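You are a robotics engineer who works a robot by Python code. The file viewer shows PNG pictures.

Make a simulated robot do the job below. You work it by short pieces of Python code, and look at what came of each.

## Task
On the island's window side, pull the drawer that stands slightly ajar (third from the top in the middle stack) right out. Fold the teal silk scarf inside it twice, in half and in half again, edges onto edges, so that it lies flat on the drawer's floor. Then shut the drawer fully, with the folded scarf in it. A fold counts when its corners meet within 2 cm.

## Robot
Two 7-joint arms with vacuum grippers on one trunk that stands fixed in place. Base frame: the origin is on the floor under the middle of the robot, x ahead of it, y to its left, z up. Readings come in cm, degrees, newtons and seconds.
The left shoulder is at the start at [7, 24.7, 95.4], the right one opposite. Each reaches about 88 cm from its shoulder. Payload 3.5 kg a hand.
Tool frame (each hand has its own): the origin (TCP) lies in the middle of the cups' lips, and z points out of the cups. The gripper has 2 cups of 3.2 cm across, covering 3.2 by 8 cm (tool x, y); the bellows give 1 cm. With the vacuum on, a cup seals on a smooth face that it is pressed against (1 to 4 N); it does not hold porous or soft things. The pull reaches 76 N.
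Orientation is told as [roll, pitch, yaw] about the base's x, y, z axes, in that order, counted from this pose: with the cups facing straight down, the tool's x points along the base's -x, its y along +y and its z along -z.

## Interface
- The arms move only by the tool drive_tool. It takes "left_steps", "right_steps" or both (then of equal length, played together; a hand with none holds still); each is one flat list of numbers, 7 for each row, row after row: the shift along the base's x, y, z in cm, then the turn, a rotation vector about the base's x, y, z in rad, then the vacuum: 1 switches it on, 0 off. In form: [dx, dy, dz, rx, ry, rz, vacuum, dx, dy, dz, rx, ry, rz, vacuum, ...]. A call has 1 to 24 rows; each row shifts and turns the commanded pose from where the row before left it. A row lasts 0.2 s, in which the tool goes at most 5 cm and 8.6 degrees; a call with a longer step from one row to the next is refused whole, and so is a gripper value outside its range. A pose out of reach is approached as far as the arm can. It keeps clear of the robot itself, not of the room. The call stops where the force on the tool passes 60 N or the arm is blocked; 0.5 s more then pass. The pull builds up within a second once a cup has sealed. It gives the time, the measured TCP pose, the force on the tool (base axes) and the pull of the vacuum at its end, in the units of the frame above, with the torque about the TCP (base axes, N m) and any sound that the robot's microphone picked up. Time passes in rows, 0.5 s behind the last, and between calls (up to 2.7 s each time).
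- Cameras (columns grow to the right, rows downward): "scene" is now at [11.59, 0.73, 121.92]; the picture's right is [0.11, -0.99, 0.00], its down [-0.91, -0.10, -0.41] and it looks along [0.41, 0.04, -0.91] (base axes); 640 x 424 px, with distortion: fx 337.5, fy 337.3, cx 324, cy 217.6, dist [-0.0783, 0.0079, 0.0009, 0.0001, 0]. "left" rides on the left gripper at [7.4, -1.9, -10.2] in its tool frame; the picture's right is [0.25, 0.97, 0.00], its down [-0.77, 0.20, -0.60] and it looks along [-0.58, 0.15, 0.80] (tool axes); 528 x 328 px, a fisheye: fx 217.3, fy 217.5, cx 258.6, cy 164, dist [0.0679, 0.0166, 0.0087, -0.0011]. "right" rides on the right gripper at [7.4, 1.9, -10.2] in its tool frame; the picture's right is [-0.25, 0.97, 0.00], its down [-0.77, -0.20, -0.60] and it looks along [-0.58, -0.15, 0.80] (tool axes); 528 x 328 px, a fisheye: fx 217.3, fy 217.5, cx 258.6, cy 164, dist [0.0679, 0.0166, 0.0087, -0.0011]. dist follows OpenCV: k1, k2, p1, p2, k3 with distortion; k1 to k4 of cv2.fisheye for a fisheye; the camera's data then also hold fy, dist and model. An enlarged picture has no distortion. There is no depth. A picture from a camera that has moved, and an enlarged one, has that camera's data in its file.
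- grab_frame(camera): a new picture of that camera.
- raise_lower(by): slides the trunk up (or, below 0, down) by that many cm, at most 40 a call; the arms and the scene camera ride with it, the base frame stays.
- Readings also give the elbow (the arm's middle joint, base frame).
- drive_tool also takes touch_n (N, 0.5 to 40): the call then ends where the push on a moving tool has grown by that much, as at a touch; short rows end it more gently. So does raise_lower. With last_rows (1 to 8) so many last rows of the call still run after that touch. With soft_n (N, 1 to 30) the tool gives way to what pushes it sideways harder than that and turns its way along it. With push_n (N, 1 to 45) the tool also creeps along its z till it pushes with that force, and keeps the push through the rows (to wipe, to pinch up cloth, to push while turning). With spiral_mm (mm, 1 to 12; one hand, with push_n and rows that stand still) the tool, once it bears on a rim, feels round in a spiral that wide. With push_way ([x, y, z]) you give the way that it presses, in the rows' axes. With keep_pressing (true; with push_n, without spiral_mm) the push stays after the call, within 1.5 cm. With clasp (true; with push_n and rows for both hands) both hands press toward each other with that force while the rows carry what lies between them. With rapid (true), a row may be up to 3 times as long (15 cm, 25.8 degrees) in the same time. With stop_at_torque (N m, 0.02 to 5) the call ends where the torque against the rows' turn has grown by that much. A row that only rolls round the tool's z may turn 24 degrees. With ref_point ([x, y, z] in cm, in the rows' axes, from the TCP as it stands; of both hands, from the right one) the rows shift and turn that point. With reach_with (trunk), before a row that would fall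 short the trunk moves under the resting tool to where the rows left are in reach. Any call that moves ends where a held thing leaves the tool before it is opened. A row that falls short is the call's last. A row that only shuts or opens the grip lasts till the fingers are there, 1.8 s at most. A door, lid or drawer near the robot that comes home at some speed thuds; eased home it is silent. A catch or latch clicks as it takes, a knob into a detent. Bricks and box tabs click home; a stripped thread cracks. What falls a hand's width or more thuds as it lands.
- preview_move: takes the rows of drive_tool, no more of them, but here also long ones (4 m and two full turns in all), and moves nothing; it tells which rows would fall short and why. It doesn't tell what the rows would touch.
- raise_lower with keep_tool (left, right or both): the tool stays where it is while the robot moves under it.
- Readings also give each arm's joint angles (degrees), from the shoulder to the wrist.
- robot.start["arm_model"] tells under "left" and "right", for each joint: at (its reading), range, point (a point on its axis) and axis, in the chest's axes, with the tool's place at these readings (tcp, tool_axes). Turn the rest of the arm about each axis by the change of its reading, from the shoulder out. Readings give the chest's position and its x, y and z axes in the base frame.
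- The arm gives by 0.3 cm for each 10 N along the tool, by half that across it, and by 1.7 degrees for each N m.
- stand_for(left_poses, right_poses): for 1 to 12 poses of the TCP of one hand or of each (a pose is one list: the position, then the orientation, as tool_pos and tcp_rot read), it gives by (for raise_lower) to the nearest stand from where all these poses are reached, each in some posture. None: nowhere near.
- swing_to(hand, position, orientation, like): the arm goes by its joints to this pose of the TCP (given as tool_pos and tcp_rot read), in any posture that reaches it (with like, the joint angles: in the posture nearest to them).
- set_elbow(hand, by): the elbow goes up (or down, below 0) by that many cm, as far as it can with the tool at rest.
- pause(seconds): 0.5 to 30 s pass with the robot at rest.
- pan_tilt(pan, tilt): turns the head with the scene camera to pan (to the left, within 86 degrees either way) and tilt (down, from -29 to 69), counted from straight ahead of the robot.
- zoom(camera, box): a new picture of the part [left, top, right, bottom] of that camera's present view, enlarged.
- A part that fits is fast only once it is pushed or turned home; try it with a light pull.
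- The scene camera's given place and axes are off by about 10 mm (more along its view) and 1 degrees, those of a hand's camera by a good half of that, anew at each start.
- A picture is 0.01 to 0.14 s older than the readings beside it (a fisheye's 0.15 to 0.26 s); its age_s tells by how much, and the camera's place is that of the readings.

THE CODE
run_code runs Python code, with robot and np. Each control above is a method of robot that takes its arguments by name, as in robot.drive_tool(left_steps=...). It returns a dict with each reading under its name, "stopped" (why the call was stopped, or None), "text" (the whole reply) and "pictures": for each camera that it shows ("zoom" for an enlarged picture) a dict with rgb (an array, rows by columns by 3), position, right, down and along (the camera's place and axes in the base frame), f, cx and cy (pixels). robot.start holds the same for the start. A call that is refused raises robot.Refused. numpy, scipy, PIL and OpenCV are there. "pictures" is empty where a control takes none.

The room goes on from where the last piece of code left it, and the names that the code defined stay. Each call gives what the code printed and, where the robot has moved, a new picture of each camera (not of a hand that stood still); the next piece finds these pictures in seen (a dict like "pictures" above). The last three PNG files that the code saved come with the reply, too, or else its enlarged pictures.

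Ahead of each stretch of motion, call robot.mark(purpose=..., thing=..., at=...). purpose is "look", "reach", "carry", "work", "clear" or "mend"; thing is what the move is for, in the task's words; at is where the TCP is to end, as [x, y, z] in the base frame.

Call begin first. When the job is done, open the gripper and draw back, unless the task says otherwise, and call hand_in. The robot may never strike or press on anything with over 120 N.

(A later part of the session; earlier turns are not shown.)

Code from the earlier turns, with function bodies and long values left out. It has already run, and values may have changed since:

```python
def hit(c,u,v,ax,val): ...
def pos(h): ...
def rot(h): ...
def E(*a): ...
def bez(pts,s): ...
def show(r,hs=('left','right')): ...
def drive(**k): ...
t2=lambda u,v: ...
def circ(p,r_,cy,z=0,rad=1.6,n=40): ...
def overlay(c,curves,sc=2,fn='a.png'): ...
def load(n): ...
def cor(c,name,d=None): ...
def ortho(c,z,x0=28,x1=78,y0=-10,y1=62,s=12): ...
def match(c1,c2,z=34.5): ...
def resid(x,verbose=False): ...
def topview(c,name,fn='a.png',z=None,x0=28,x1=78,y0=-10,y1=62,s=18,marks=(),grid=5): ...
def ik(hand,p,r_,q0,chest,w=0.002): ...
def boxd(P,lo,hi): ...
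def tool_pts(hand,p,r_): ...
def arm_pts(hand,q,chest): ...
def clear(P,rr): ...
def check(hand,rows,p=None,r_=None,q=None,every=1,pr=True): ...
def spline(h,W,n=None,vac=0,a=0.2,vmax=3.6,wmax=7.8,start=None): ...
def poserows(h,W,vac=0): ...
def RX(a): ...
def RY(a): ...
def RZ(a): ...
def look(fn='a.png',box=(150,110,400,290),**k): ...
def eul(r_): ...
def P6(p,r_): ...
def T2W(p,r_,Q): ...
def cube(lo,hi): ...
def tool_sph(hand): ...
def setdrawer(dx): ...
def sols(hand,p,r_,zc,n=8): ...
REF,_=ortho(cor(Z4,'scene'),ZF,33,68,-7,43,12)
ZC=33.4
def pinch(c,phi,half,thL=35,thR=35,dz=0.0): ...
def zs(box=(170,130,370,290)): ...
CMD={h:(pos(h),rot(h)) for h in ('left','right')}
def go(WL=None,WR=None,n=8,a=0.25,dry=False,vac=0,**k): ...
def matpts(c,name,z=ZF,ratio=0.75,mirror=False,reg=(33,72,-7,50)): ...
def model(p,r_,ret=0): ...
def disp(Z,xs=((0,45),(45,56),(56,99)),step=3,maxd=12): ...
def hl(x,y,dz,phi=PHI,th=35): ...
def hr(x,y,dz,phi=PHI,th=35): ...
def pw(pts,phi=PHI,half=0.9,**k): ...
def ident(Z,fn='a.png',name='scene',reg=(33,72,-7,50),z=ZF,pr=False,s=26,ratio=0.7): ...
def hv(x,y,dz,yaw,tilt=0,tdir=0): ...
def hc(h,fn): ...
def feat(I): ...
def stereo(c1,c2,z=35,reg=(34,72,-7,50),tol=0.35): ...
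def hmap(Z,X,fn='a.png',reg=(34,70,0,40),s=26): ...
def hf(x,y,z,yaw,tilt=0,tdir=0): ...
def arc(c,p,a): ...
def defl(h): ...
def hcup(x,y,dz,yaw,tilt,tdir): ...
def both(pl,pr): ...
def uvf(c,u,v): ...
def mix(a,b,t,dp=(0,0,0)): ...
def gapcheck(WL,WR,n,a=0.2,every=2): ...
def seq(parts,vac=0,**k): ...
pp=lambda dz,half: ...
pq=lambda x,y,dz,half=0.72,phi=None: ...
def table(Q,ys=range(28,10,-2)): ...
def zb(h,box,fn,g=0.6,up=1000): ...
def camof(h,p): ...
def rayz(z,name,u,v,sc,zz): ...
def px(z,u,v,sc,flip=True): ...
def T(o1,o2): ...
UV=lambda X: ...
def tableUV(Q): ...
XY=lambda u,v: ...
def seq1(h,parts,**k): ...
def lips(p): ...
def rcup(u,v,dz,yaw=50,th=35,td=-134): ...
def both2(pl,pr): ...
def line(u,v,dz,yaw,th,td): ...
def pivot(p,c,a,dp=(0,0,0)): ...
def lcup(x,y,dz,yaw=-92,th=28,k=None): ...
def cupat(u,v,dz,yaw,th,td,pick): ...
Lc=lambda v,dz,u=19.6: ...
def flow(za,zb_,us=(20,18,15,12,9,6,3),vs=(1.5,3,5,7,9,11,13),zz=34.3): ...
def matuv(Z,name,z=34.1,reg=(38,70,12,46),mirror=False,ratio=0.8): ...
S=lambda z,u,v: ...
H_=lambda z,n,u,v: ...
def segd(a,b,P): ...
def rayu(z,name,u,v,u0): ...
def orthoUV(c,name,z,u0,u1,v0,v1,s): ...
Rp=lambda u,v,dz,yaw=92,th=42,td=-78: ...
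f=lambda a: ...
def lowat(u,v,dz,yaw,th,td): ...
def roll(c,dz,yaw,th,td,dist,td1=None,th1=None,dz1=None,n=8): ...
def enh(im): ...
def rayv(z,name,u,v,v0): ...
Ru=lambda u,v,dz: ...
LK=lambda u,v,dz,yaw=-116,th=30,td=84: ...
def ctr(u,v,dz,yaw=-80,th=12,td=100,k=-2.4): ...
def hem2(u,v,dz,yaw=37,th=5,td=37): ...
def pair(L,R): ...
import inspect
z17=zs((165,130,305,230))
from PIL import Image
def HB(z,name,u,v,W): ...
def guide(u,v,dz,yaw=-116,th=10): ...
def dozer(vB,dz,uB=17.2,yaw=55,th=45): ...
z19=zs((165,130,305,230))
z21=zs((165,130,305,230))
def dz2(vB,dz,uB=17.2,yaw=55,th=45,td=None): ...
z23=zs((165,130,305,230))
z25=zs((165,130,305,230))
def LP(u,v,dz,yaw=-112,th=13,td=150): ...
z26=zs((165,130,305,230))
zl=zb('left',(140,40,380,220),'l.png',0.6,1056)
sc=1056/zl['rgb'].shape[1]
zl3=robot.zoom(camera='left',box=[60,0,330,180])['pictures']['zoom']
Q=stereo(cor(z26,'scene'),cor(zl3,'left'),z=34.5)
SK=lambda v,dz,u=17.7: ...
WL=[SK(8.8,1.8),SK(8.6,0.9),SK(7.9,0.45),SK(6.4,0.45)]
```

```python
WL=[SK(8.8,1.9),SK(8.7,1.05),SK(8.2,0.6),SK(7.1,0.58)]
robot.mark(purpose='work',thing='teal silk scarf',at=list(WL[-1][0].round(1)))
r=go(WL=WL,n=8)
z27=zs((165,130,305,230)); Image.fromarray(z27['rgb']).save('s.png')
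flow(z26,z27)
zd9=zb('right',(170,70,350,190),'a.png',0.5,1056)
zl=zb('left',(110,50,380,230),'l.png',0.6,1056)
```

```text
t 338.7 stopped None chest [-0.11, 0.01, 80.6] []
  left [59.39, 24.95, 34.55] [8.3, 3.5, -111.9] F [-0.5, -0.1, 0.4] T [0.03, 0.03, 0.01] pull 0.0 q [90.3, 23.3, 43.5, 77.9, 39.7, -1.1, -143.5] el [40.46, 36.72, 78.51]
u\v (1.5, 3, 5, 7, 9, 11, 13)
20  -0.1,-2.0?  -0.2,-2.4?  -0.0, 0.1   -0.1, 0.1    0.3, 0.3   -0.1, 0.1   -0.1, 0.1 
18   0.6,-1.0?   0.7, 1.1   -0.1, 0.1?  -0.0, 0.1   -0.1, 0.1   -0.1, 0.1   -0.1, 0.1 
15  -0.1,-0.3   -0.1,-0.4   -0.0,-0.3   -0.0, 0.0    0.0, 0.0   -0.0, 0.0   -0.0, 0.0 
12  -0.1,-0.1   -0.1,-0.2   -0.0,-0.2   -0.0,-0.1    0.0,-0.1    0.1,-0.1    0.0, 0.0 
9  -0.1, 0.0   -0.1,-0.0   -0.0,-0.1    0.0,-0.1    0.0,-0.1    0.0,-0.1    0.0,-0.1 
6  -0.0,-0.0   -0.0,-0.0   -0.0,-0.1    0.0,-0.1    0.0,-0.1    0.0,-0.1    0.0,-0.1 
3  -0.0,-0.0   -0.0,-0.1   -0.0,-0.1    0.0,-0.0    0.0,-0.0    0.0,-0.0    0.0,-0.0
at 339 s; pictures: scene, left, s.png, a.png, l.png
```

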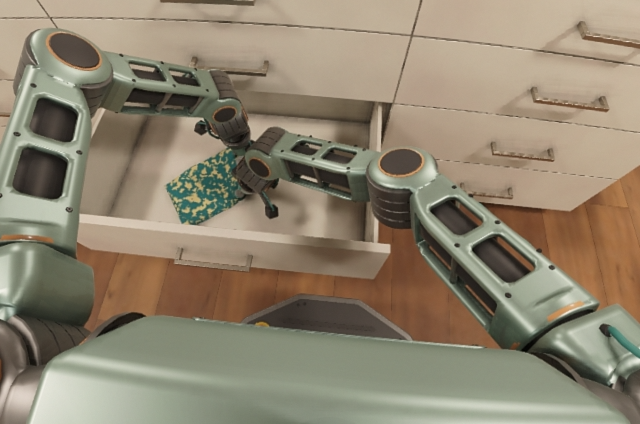

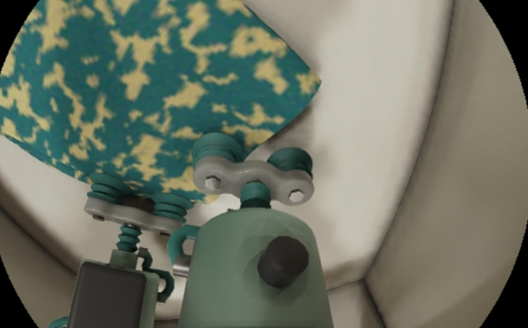

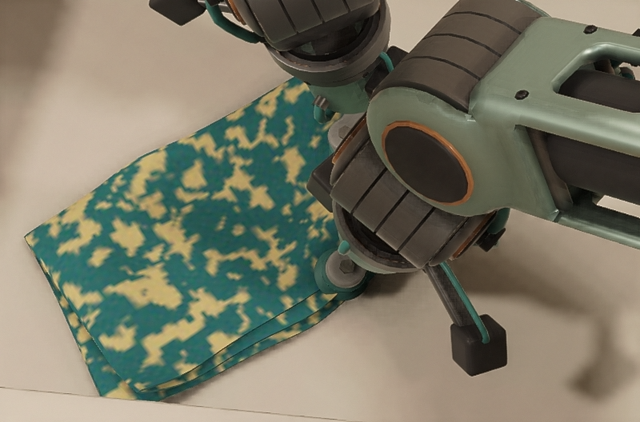

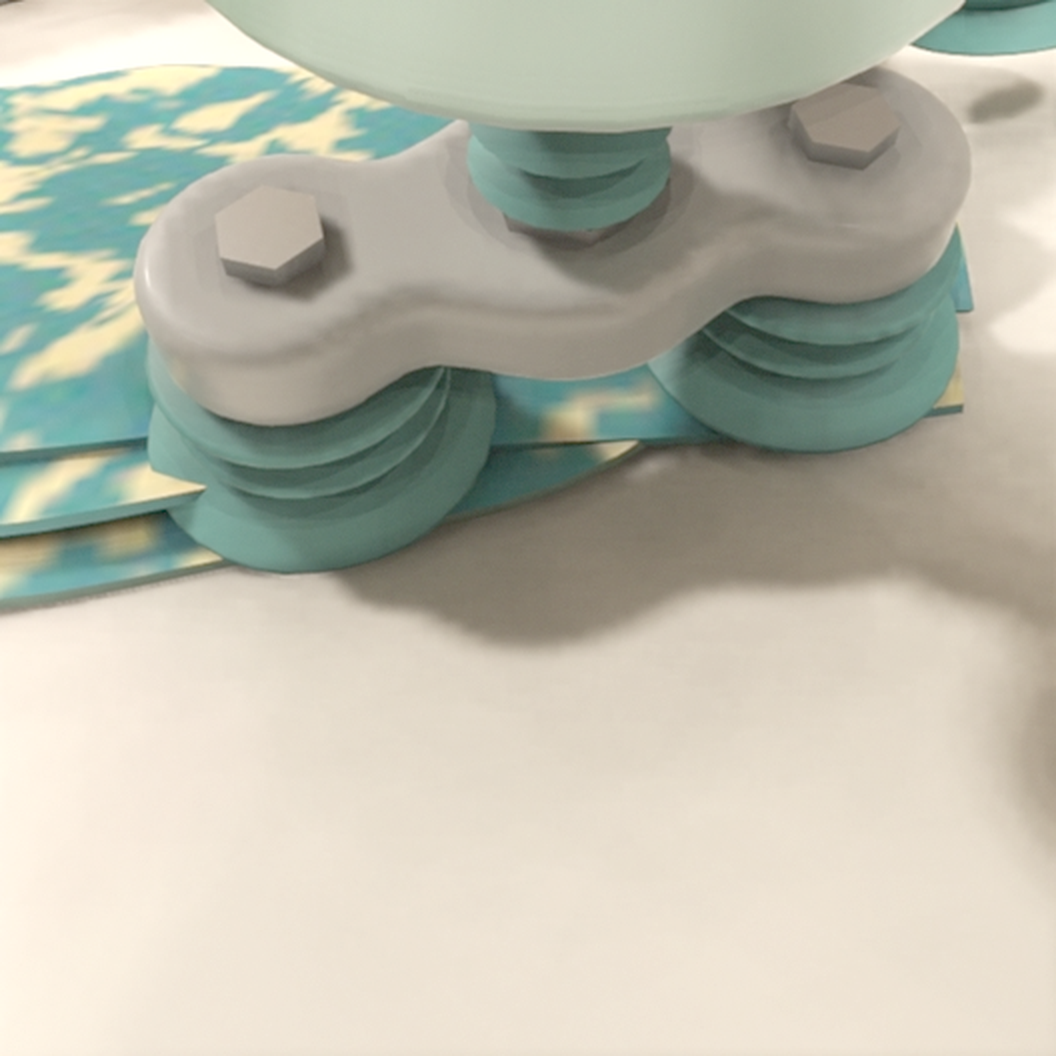

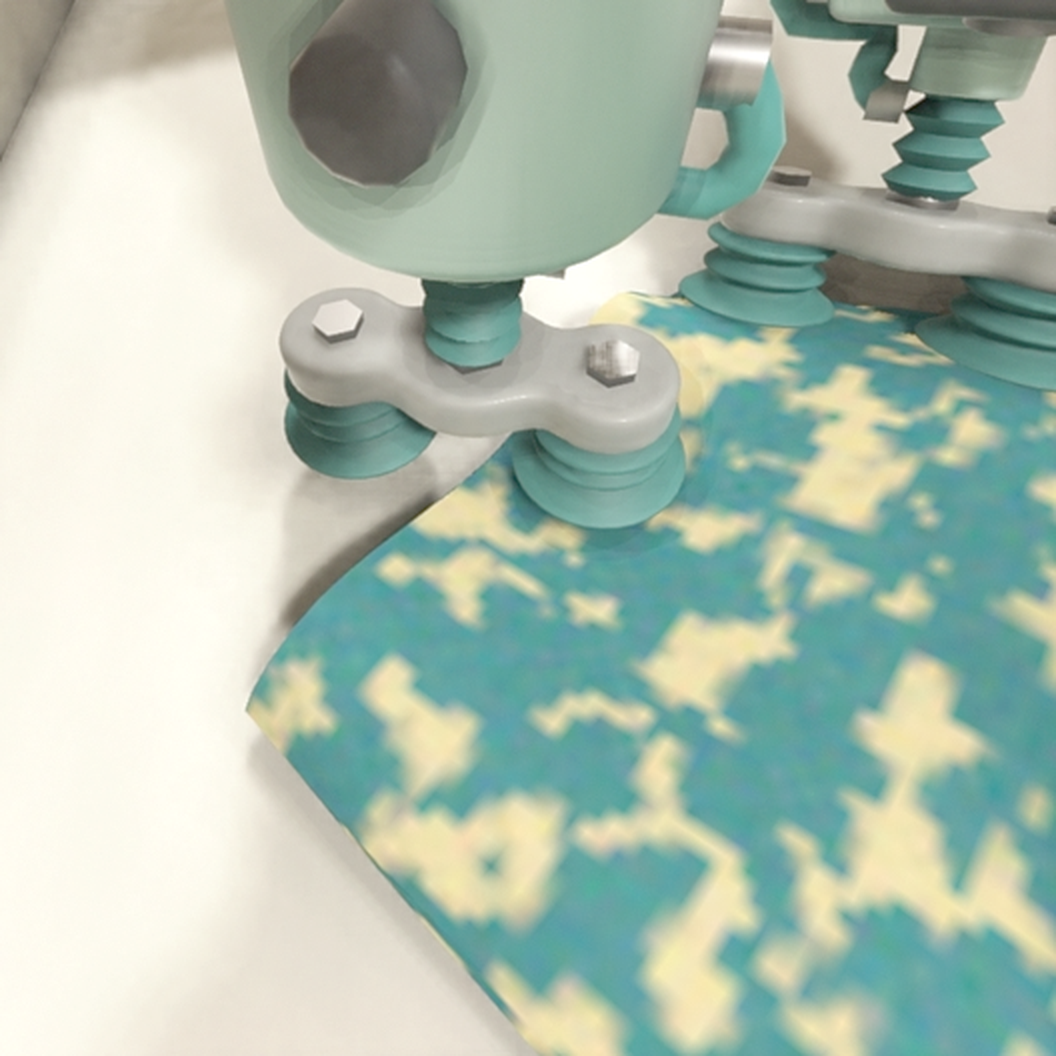

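```python
WR=[dz2(14.15,0.3,th=27),dz2(15.0,1.7,th=34),dz2(17.0,2.2,uB=17.6,yaw=58,th=50)]
gapcheck([CMD['left']],WR,7,a=0.25,every=1)
```

```text
1 [59.6 25.  34.6] [50.9 23.9 33.9] gap 2.3 (3.1, 'h2', 14) (5.8, 'front', 9) err 0.0 0.0
2 [59.6 25.  34.6] [50.6 23.7 35.3] gap 2.6 (3.1, 'h2', 14) (5.3, 'front', 9) err 0.0 0.0
3 [59.6 25.  34.6] [50.1 23.1 36.1] gap 3.6 (3.1, 'h2', 14) (4.5, 'front', 9) err 0.0 0.0
4 [59.6 25.  34.6] [49.6 22.6 36.5] gap 4.0 (3.1, 'h2', 14) (3.9, 'front', 17) err 0.0 0.0
5 [59.6 25.  34.6] [49.2 22.  36.7] gap 4.3 (3.1, 'h2', 14) (2.9, 'front', 17) err 0.0 0.0
6 [59.6 25.  34.6] [48.8 21.4 36.8] gap 4.7 (3.1, 'h2', 14) (2.3, 'front', 17) err 0.0 0.0
7 [59.6 25.  34.6] [48.7 21.2 36.8] gap 4.9 (3.1, 'h2', 14) (2.1, 'front', 17) err 0.0 0.0
every row is in reach
at 339 s; pictures: scene
```

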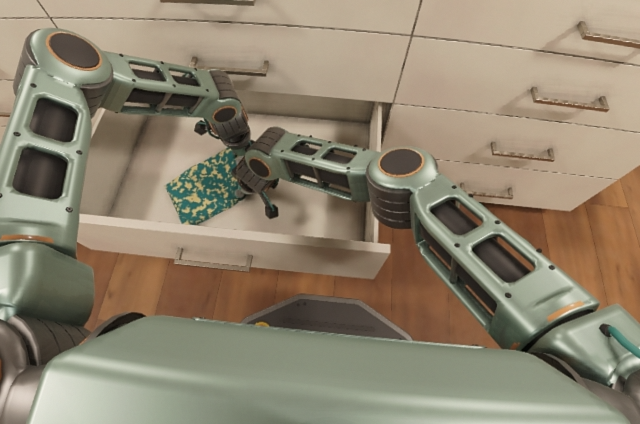

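```python
VD=hv(52.6,18.6,2.0,88,48,-92)
WR=[dz2(14.5,0.4,th=27),dz2(15.2,1.8,uB=17.6,yaw=60,th=33),VD]
gapcheck([CMD['left']],WR,9,a=0.25,every=1); print(UV(camof('right',VD)))
```

```text
1 [59.6 25.  34.6] [50.8 23.8 33.9] gap 2.4 (3.1, 'h2', 14) (5.7, 'front', 9) err 0.0 0.0
2 [59.6 25.  34.6] [50.3 23.4 35.2] gap 2.8 (3.1, 'h2', 14) (5.2, 'front', 9) err 0.0 0.0
3 [59.6 25.  34.6] [50.1 22.6 36.1] gap 3.5 (3.1, 'h2', 14) (5.6, 'front', 9) err 0.0 0.0
4 [59.6 25.  34.6] [50.2 21.8 36.3] gap 3.5 (3.1, 'h2', 14) (6.4, 'front', 9) err 0.0 0.0
5 [59.6 25.  34.6] [50.4 21.  36.4] gap 3.3 (3.1, 'h2', 14) (7.0, 'wallR', 10) err 0.0 0.0
6 [59.6 25.  34.6] [50.9 20.2 36.5] gap 3.2 (3.1, 'h2', 14) (5.6, 'wallR', 10) err 0.0 0.0
7 [59.6 25.  34.6] [51.7 19.3 36.6] gap 3.0 (3.1, 'h2', 14) (4.6, 'wallR', 10) err 0.0 0.0
8 [59.6 25.  34.6] [52.3 18.8 36.6] gap 2.9 (3.1, 'h2', 14) (4.2, 'wallR', 10) err 0.0 0.0
9 [59.6 25.  34.6] [52.6 18.6 36.6] gap 2.9 (3.1, 'h2', 14) (4.1, 'wallR', 11) err 0.0 0.0
every row is in reach
[27.  25.9  4.6]
at 339 s; pictures: scene
```

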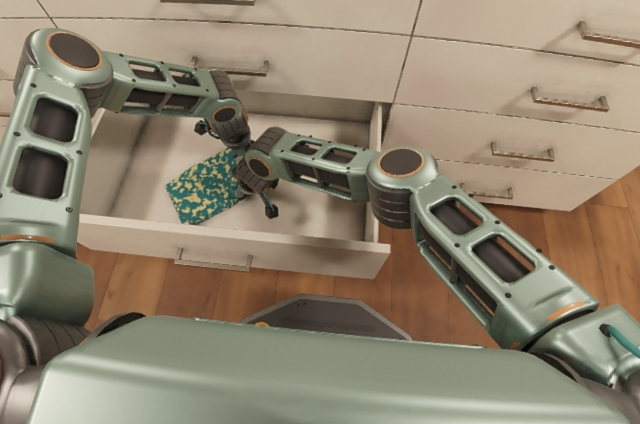

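```python
robot.mark(purpose='clear',thing='teal silk scarf',at=list(WR[-1][0].round(1)))
r=go(WR=WR,n=9); print([l for l in r['text'].split('\n') if 'reach' in l])
z28=zs((165,130,305,230)); Image.fromarray(z28['rgb']).save('s.png')
flow(z27,z28)
zv=zb('right',(180,50,330,170),'a.png',0.5,1200)
zl=zb('left',(110,50,380,230),'l.png',0.6,1056)
```

```text
t 340.9 stopped None chest [0.11, -0.09, 80.36] []
  right [52.59, 18.54, 36.55] [-0.1, -48.6, 88.1] F [0.8, 0.5, -0.1] T [-0.03, 0.0, -0.04] pull 0.2 q [70.4, -1.5, 66.8, 62.6, 16.2, -10.9, -110.4] el [39.98, -20.91, 67.15]
[]
u\v (1.5, 3, 5, 7, 9, 11, 13)
20   2.1, 0.7?   1.6,-1.4    0.1, 2.3?  -1.9, 9.0?  -2.0,23.7?  13.9,-8.8?  11.0, 8.7?
18  -0.0, 0.0   -0.0, 0.1?   0.7, 0.6?   0.8, 1.4?  -0.4, 4.0?   2.2, 3.6?   1.0,-2.4?
15   0.0, 0.0    0.0, 0.0    0.1,-0.0?   0.6, 3.3?   2.6,-0.6?  -0.5,10.6?  -0.0,-0.9?
12  -0.0,-0.0?   0.0, 0.0?   0.2, 0.0?   0.1, 0.0?   0.0, 0.1?   0.0, 0.4?   0.3, 0.1?
9   0.0,-0.0?   0.1, 0.1?  -0.0, 0.0?   0.1, 0.0?   0.0, 0.0?   0.0, 0.1?  -0.0, 0.0?
6   0.0, 0.0    0.1, 0.0?   0.1,-0.0?   0.1, 0.0?   0.0, 0.0   -0.0, 0.0   -0.0,-0.0 
3   0.0, 0.0    0.0, 0.0    0.0, 0.0    0.0, 0.0   -0.0,-0.0   -0.0,-0.0   -0.0,-0.0
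at 341 s; pictures: scene, right, s.png, a.png, l.png
```

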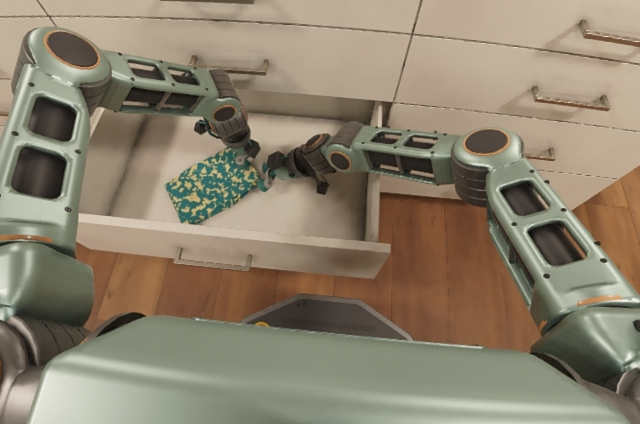

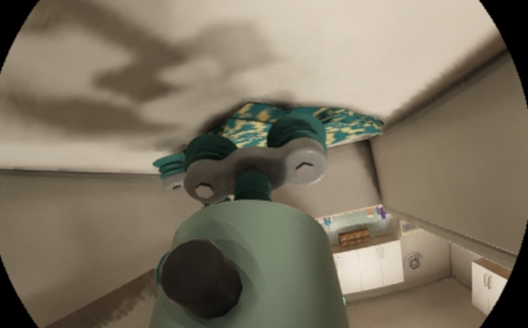

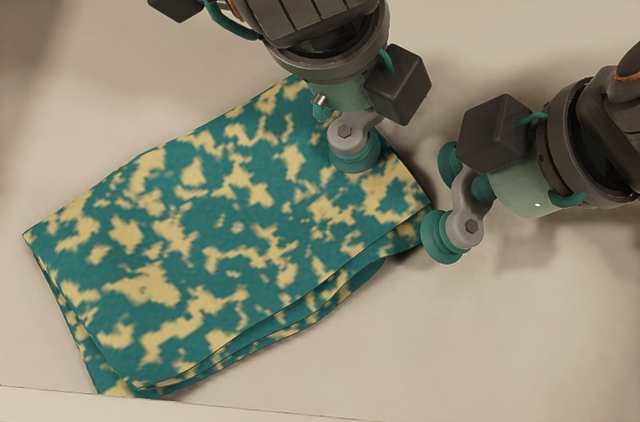

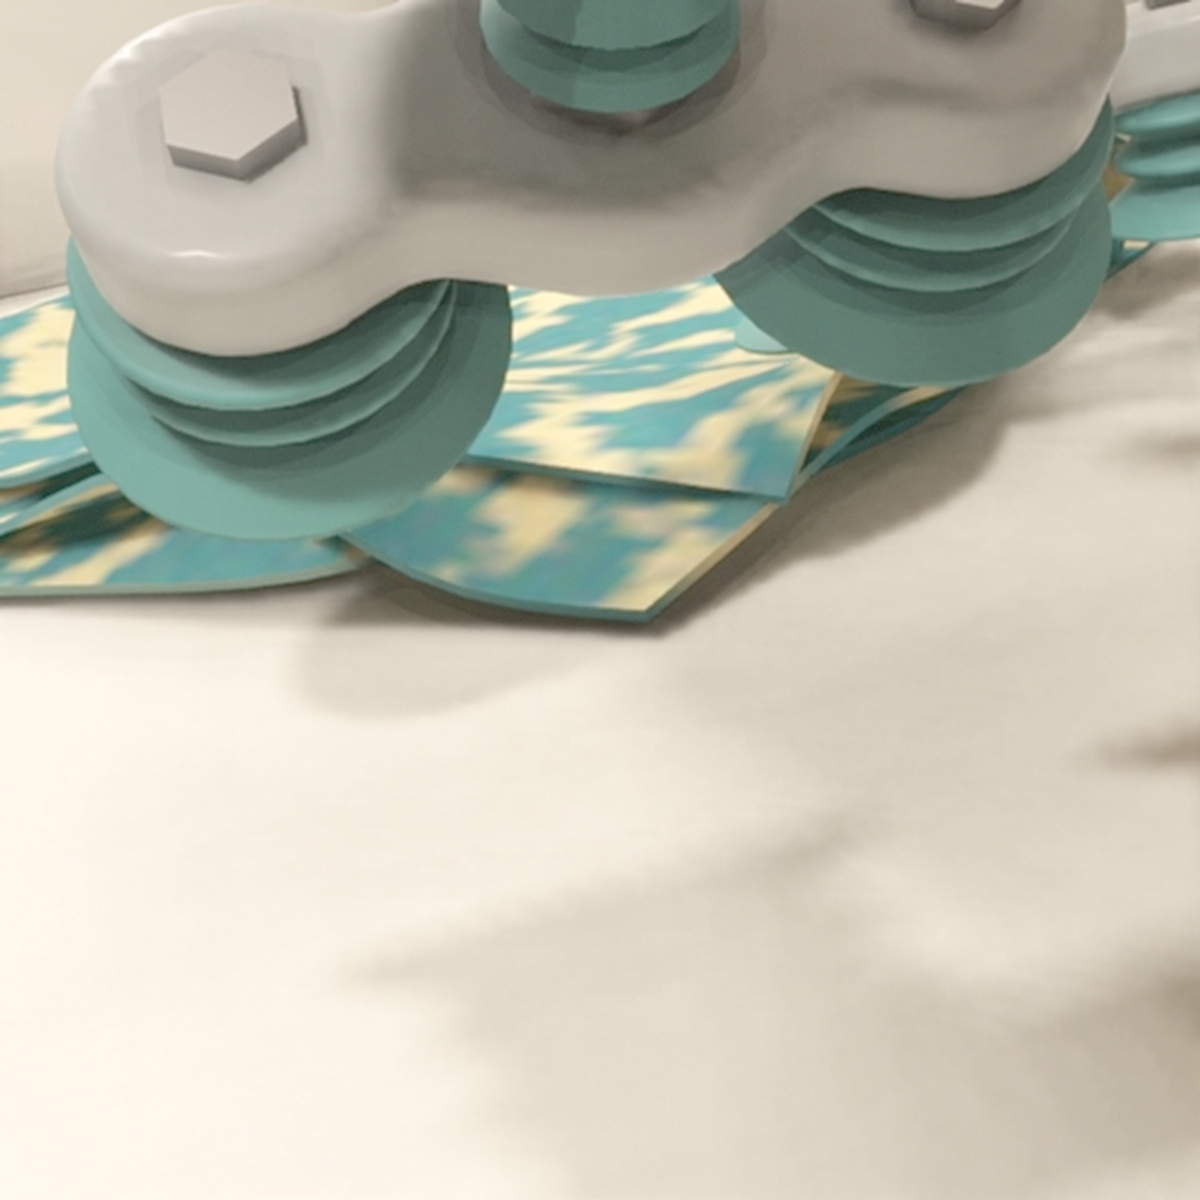

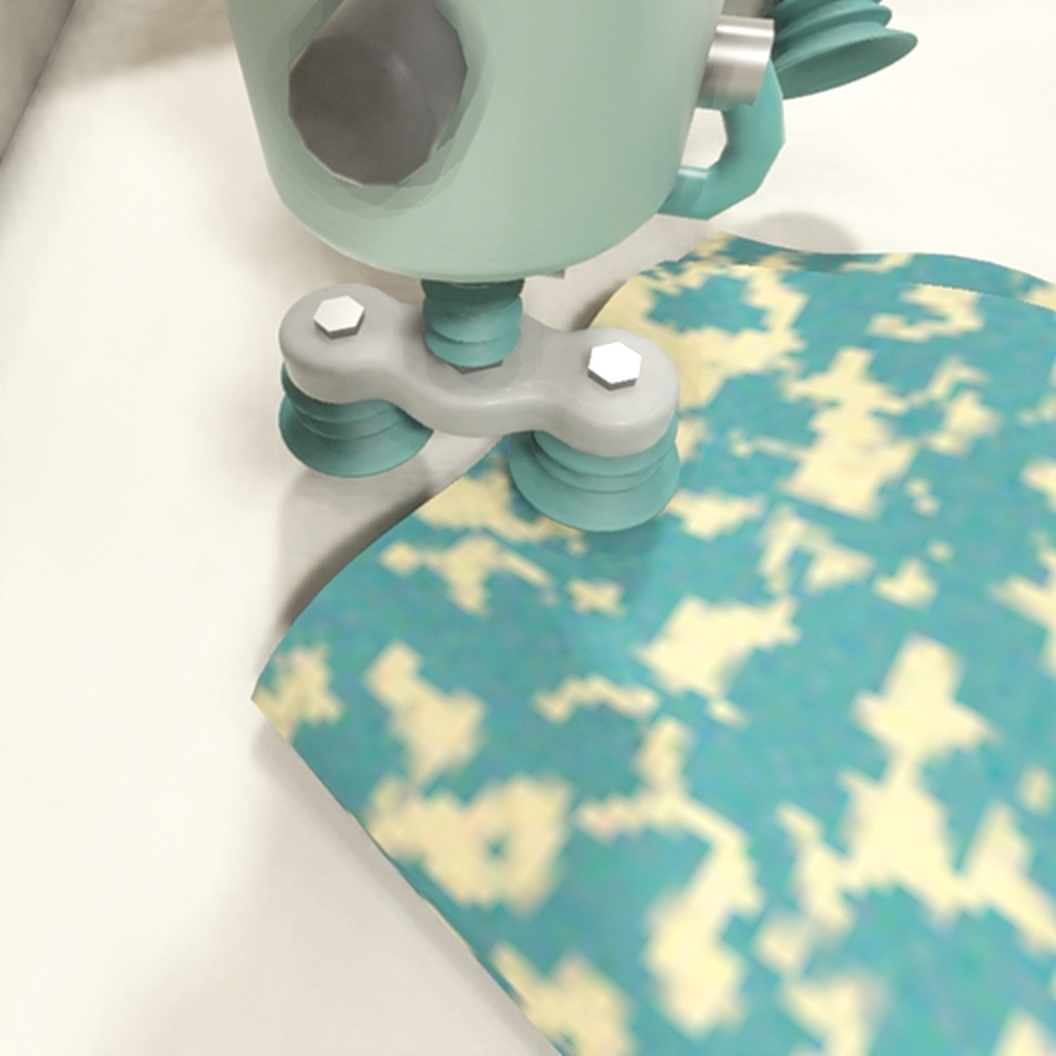

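```python
zv2=zb('right',(200,85,275,140),'a.png',0.45,1400)
zq=zs((235,160,275,200)); Image.fromarray(zq['rgb']).resize((1280,int(1280*zq['rgb'].shape[0]/zq['rgb'].shape[1])),Image.LANCZOS).save('q.png')
for nm,a,b in (('TR',(668,260),(787,497)),('BR',(723,232),(648,612))):
    X,e=T(HB(zl,'left',*a,1056),HB(zv,'right',*b,1200)); print(nm,np.round(UV(X),2),round(e,2))
print('G',np.round(UV(rayz(zl,'left',252,697,2,34.3)),1))
```

```text
TR [19.4 13.1  0.7] 0.0
BR [18.9 14.9  0.3] 0.02
G [20.   0.3  1. ]
at 341 s; pictures: a.png, q.png
```

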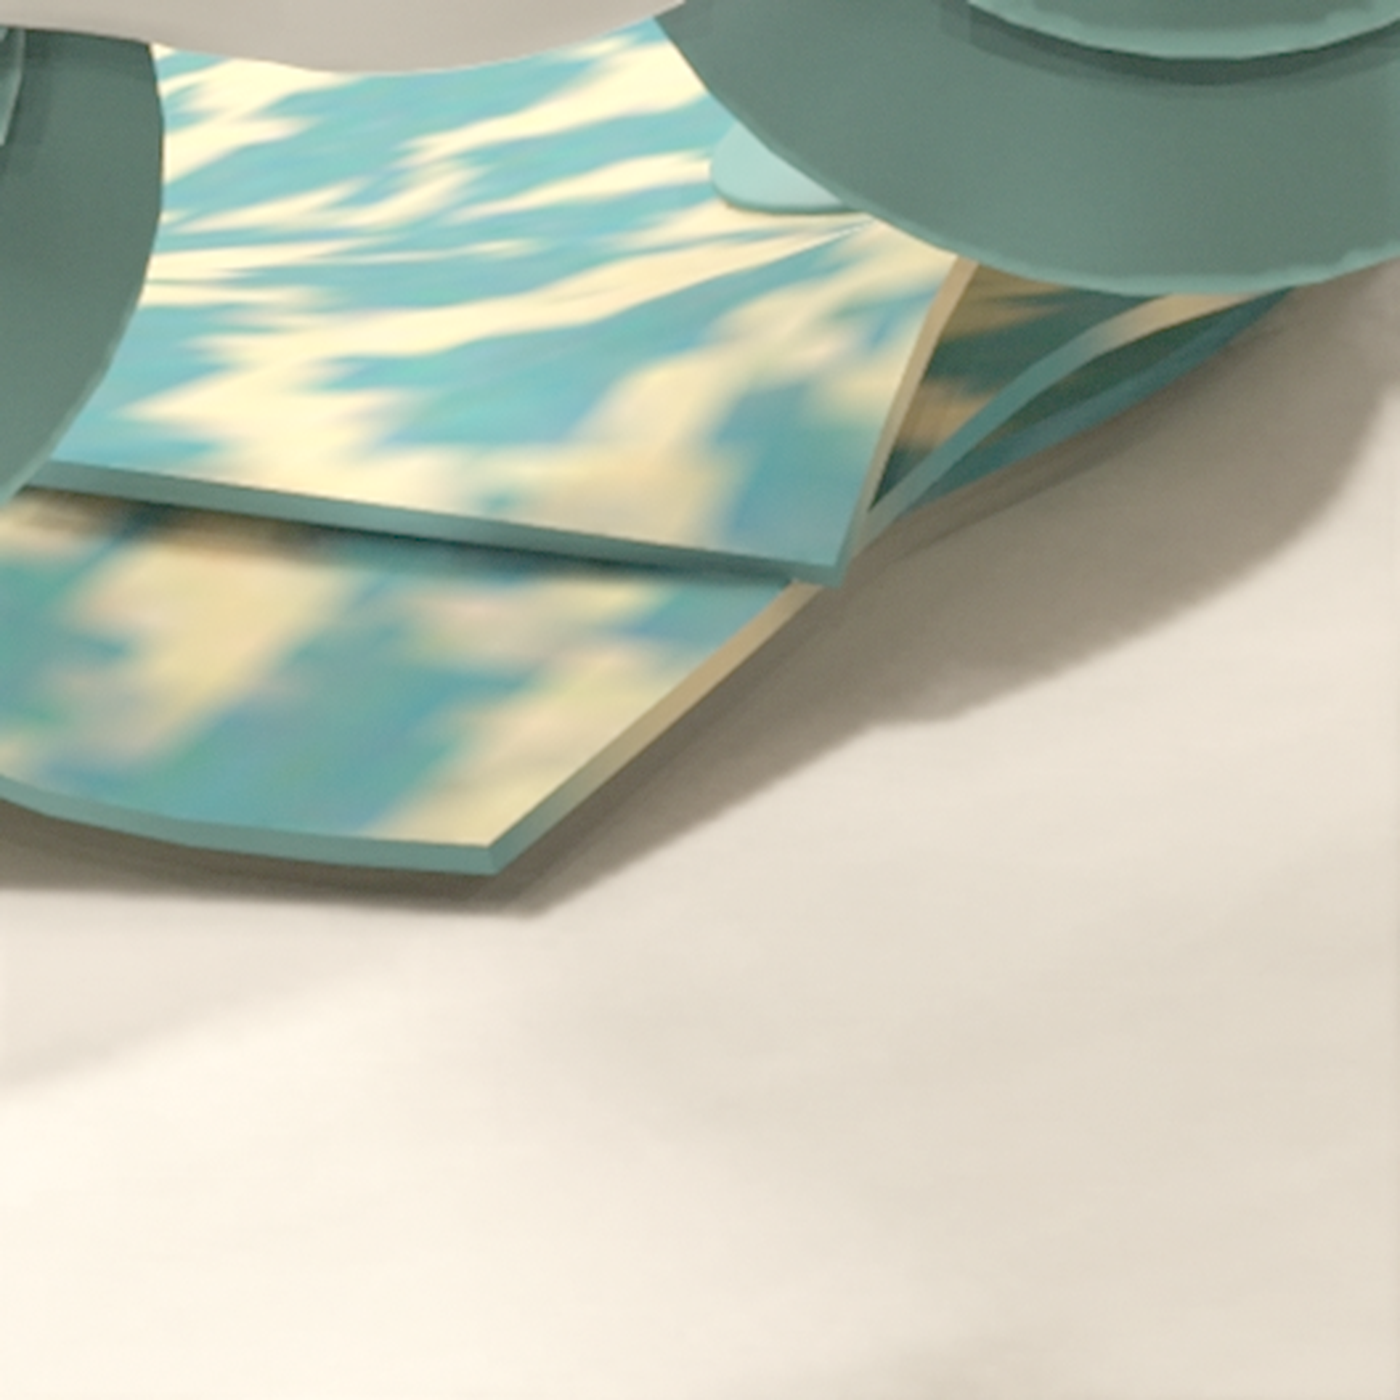

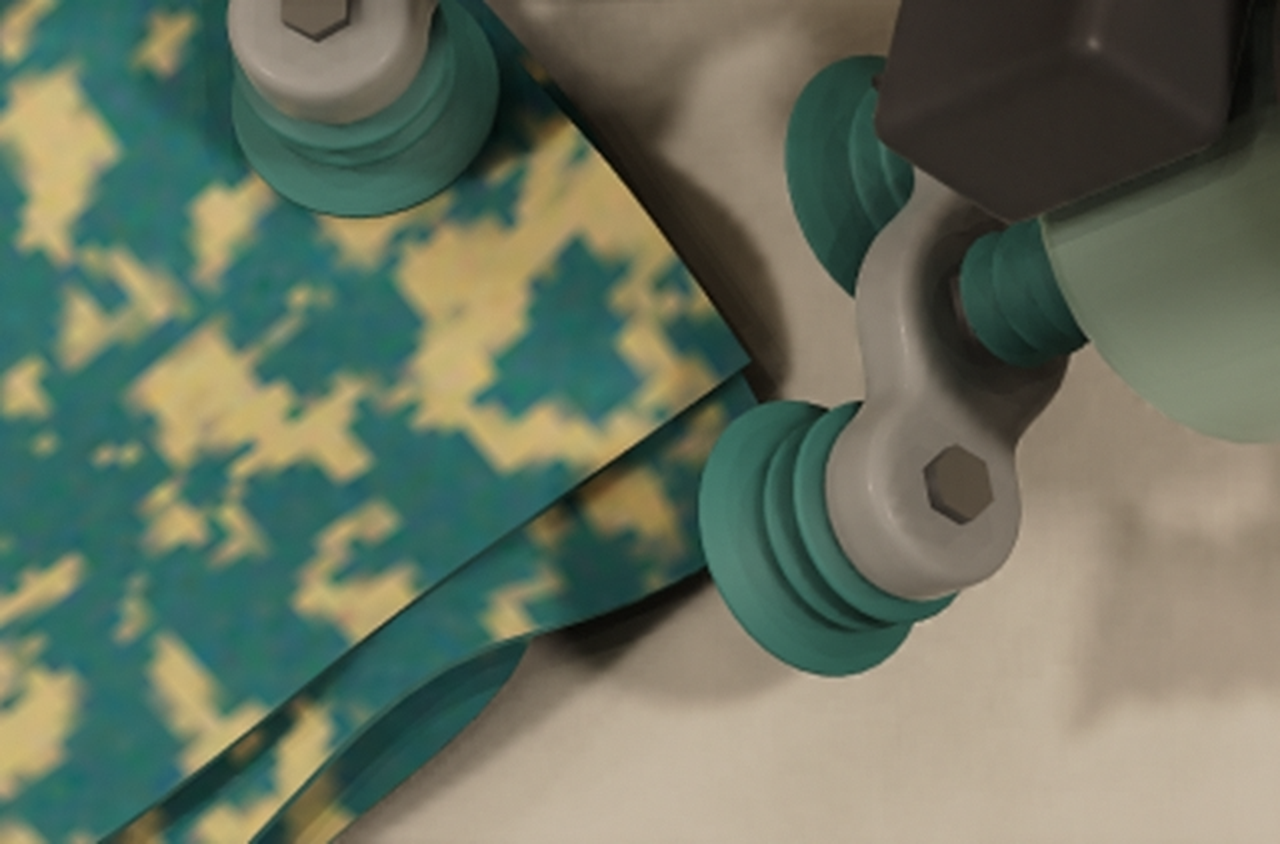

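```python
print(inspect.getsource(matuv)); print(type(REF), getattr(REF,'shape',None))
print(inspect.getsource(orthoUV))
sc=1400/528
print('TL edge',[np.round(UV(rayz(zv2,'right',u,v,sc,33.35)),1) for u,v in [(900,517),(1000,470),(1100,418),(1200,358),(1285,293)]])
print('floor under BR',[np.round(UV(rayz(zv2,'right',u,v,sc,33.3)),1) for u,v in [(820,595),(750,660),(650,750),(520,860)]])
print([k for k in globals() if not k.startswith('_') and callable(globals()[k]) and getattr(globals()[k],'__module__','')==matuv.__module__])
```

```text
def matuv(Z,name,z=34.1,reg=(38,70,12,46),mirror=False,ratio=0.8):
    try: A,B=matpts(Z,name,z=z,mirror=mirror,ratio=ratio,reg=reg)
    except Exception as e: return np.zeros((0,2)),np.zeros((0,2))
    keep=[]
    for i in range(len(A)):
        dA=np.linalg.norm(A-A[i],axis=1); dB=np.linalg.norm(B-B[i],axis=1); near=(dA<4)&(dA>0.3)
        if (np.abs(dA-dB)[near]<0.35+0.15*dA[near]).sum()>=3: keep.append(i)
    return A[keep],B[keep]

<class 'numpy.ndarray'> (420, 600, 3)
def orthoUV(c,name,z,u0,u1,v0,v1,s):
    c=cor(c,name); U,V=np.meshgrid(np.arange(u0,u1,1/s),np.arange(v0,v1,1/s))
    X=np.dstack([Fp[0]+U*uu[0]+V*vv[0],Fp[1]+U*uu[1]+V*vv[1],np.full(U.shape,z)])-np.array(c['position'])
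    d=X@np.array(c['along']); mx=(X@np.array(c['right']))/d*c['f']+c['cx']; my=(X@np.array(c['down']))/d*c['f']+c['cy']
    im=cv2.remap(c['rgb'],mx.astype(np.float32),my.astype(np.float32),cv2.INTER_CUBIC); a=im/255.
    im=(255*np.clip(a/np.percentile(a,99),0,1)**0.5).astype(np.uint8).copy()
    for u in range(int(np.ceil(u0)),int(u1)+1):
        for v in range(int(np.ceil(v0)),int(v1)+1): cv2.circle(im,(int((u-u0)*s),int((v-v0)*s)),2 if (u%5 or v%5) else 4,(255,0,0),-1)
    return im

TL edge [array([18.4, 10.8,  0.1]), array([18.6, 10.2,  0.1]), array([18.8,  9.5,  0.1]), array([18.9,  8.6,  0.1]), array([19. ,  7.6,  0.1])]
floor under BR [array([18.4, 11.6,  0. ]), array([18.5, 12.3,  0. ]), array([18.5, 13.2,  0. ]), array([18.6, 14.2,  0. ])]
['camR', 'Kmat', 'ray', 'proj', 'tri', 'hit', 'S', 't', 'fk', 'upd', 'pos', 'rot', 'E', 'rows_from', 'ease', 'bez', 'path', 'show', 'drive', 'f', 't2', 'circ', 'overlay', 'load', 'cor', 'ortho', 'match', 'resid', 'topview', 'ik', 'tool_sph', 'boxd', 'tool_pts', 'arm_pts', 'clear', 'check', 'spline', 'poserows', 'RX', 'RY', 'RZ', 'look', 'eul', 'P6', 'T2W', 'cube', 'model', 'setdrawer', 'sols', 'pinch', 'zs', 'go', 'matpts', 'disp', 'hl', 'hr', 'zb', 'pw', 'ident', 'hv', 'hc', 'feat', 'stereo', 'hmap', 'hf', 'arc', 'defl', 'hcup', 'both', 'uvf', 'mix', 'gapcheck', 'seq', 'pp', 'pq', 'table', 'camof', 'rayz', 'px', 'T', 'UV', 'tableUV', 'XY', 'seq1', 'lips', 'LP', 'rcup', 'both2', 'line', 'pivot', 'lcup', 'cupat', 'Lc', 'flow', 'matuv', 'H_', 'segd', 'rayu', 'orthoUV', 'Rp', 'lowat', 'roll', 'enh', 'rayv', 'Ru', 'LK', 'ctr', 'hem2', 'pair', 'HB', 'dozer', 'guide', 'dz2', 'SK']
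at 341 s; pictures: none, as the robot has not moved
```

```python
sc2=1280/zq['rgb'].shape[1]
for (u,v,zz) in [(705,572,33.7),(620,608,33.85),(535,635,34.1),(450,665,34.5),(370,725,34.7),(300,790,34.5)]:
    print('BR hem',np.round(UV(hit(cor(zq,'scene'),(u+.5)/sc2-.5,(v+.5)/sc2-.5,2,zz)),1))
for (u,v) in [(527,645),(510,690),(450,750),(340,840)]:
    print('BL hem',np.round(UV(hit(cor(zq,'scene'),(u+.5)/sc2-.5,(v+.5)/sc2-.5,2,33.6)),1))
print('TR tip',np.round(UV(hit(cor(zq,'scene'),(750+.5)/sc2-.5,(360+.5)/sc2-.5,2,34.0)),1))
def scoop(u,v,dz,yaw=-46,th=0):
    """front rim point of the left +y cup at (u,v), dz above the cloth datum; th leans the wrist backward"""
    r_=hv(0,0,0,yaw,th,yaw-90)[1]; q=r_.apply([0,4.0,0]); return (np.r_[XY(u,v),ZC+dz]-q,r_)
VR=hv(59,16,1.5,70,48,-110)
for a in [(16.3,16.3,0.1),(16.3,14.4,0.1),(16.3,11.5,4.5,-46,10)]:
    pair(scoop(*a),VR)
WL=[SK(7.2,2.2),ctr(16.8,12.5,3.6,-85,4,170),scoop(16.3,16.0,2.2,-50),scoop(16.3,16.3,0.15)]
WR=[hv(55.5,16.8,2.2,80,48,-100),VR]
gapcheck(WL,WR,14,a=0.25)
```

```text
BR hem [17.2 15.2  0.4]
BR hem [16.1 15.   0.5]
BR hem [15.1 14.9  0.8]
BR hem [14.  14.8  1.2]
BR hem [12.8 15.   1.4]
BR hem [11.7 15.1  1.2]
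BL hem [15.  14.6  0.3]
BL hem [14.5 15.   0.3]
BL hem [13.5 15.3  0.3]
BL hem [11.8 15.5  0.3]
TR tip [19.2 13.2  0.7]
gap 4.3 (11, 4) L (3.4, 'front', 9) [ 84.  25.  57.  96.  55.   9. -66.] 0.0 R (2.3, 'wallR', 11) [  68.    0.   71.   59.   15.   -1. -103.] 0.0
gap 3.6 (11, 0) L (4.8, 'front', 9) [ 84.  26.  57.  94.  55.   7. -69.] 0.0 R (2.3, 'wallR', 11) [  68.    0.   71.   59.   15.   -1. -103.] 0.0
gap 3.2 (11, 11) L (5.5, 'front', 9) [ 90.  25.  55.  98.  59.  14. -64.] 0.0 R (2.3, 'wallR', 11) [  68.    0.   71.   59.   15.   -1. -103.] 0.0
2 [59.5 24.9 36.2] [53.  18.3 36.6] gap 3.4 (2.9, 'h2', 15) (3.9, 'wallR', 11) err 0.0 0.0
4 [58.3 24.3 37. ] [54.  17.6 36.8] gap 2.8 (3.3, 'h2', 16) (3.4, 'wallR', 13) err 0.0 0.0
6 [55.7 23.2 37.3] [55.2 16.9 36.8] gap 1.8 (4.7, 'h2', 16) (3.0, 'wallR', 13) err 0.0 0.0
8 [52.4 21.6 37.1] [56.5 16.5 36.7] gap 1.3 (7.2, 'h2', 15) (2.7, 'wallR', 13) err 0.0 0.0
10 [48.4 19.5 36.5] [57.7 16.2 36.5] gap 3.1 (6.0, 'front', 9) (2.4, 'wallR', 13) err 0.0 0.0
12 [46.9 18.1 35.5] [58.7 16.  36.2] gap 4.3 (3.7, 'front', 9) (2.3, 'wallR', 13) err 0.0 0.0
14 [46.9 17.7 33.6] [59.  16.  36.1] gap 4.3 (3.4, 'front', 9) (2.3, 'wallR', 11) err 0.0 0.0
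every row is in reach
at 341 s; pictures: scene
```

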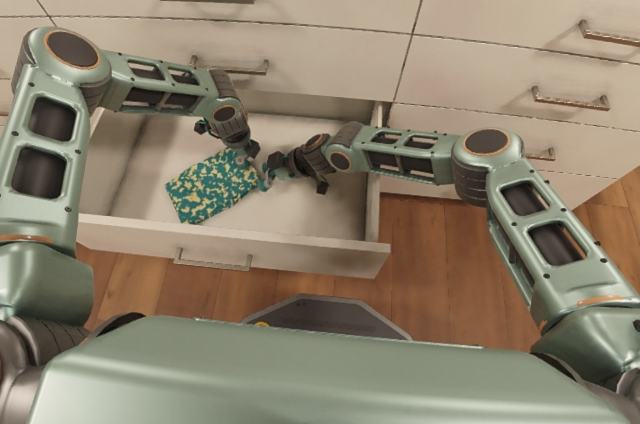

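```python
VR=hv(59,16.3,1.6,70,47,-110)
def go2(WL,nL,WR,nR,dL=0,dR=0,a=0.25,**k):
    n=max(nL+dL,nR+dR); Z=lambda m:[0.0]*7*m
    rl=Z(dL)+list(spline('left',WL,n=nL,a=a,vac=0,start=CMD['left']))+Z(n-nL-dL)
    rr=Z(dR)+list(spline('right',WR,n=nR,a=a,vac=0,start=CMD['right']))+Z(n-nR-dR)
    r=drive(left_steps=rl,right_steps=rr,**k)
    short=[l for l in r['text'].split('\n') if 'out of reach' in l]
    if r['stopped'] or short: print('!!',r['stopped'],short); CMD['left']=(pos('left'),rot('left')); CMD['right']=(pos('right'),rot('right'))
    else: CMD['left']=WL[-1]; CMD['right']=WR[-1]
    return r
robot.mark(purpose='reach',thing='teal silk scarf',at=list(WL[-1][0].round(1)))
r=go2(WL,14,[VR],7)
z29=zs((165,130,305,230)); Image.fromarray(z29['rgb']).save('s.png')
fr=hc('right','r.png')
zl=zb('left',(140,60,380,230),'l.png',0.6,1056)
```

```text
t 344.0 stopped None chest [0.04, 0.11, 80.71] []
  left [46.77, 17.7, 33.48] [0.1, 0.1, -45.8] F [-0.2, 0.7, -0.4] T [0.01, -0.03, 0.03] pull 0.2 q [82.8, 25.6, 58.4, 95.7, 55.9, 9.8, -66.9] el [40.06, 37.66, 74.89]
  right [59.0, 16.09, 36.02] [-0.1, -47.1, 69.9] F [-0.2, 0.4, 0.3] T [-0.03, 0.01, -0.01] pull 0.0 q [68.0, -0.5, 71.1, 58.1, 16.7, -0.7, -103.5] el [39.59, -21.35, 66.22]
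at 344 s; pictures: scene, right, left, s.png, r.png, l.png
```

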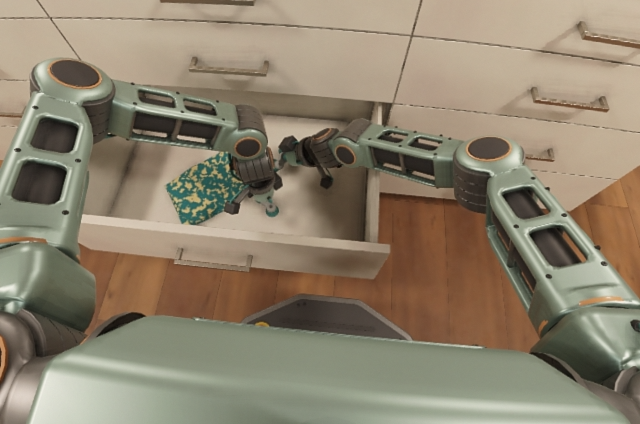

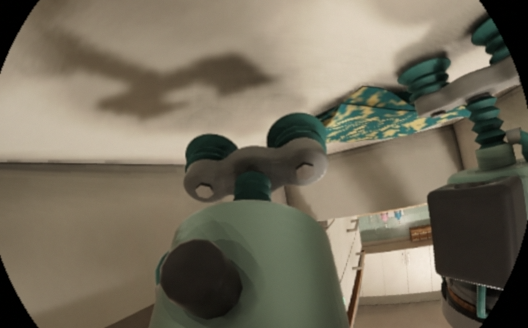

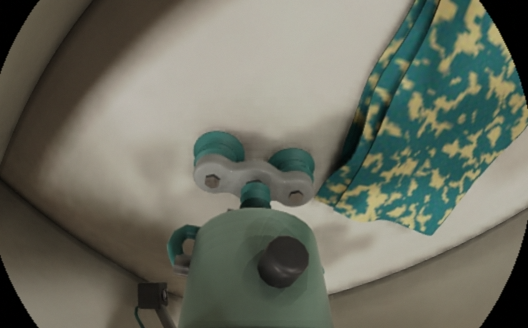

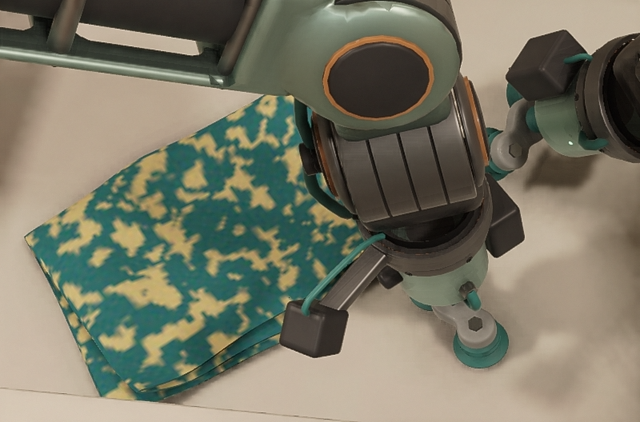

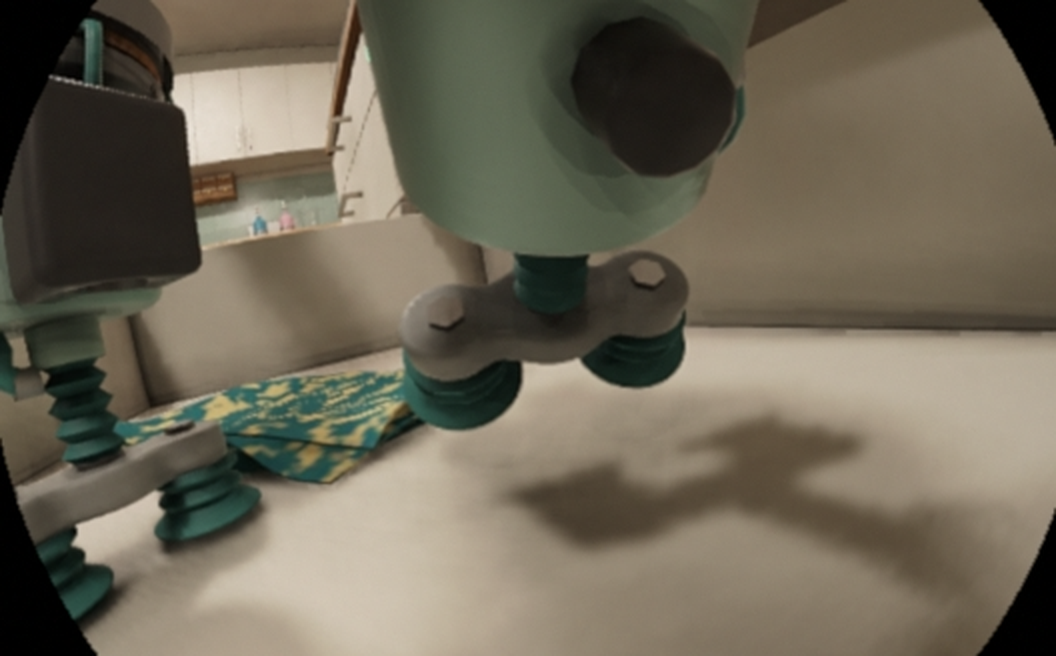

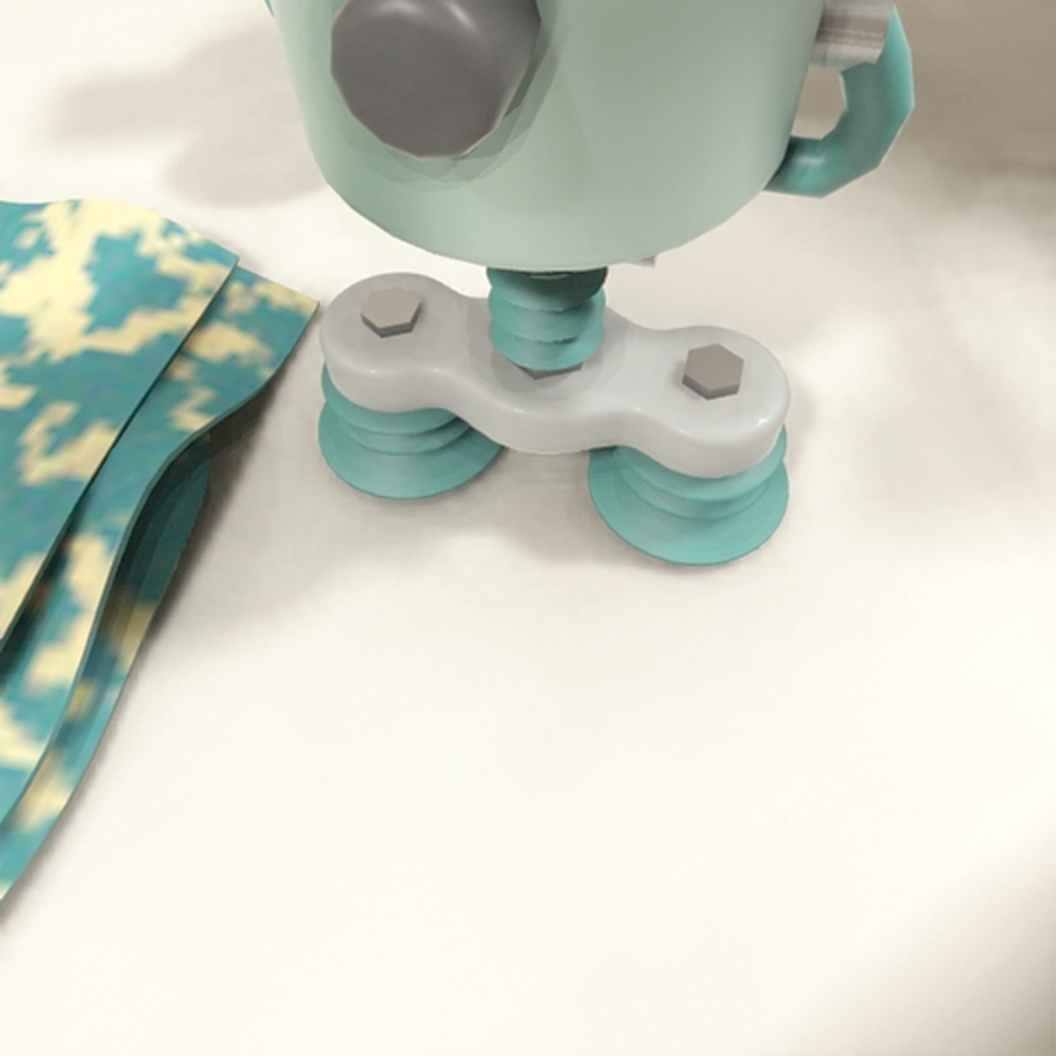

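```python
zr0=zb('right',(315,60,440,140),'a0.png',0.5,1200)
WL=[scoop(16.3,14.2,0.12)]
robot.mark(purpose='work',thing='teal silk scarf',at=list(WL[-1][0].round(1)))
r=go(WL=WL,n=6)
zr1=zb('right',(315,60,440,140),'a.png',0.5,1200)
zl=zb('left',(260,120,400,230),'l.png',0.6,1056)
```

```text
t 345.5 stopped None chest [0.04, 0.12, 80.7] []
  left [48.23, 19.11, 33.35] [0.1, 0.0, -45.8] F [-1.1, 0.2, 0.5] T [-0.02, -0.04, 0.01] pull 0.1 q [83.3, 26.7, 57.6, 93.4, 54.9, 8.1, -69.9] el [39.53, 38.66, 75.1]
at 346 s; pictures: scene, left, a0.png, a.png, l.png
```

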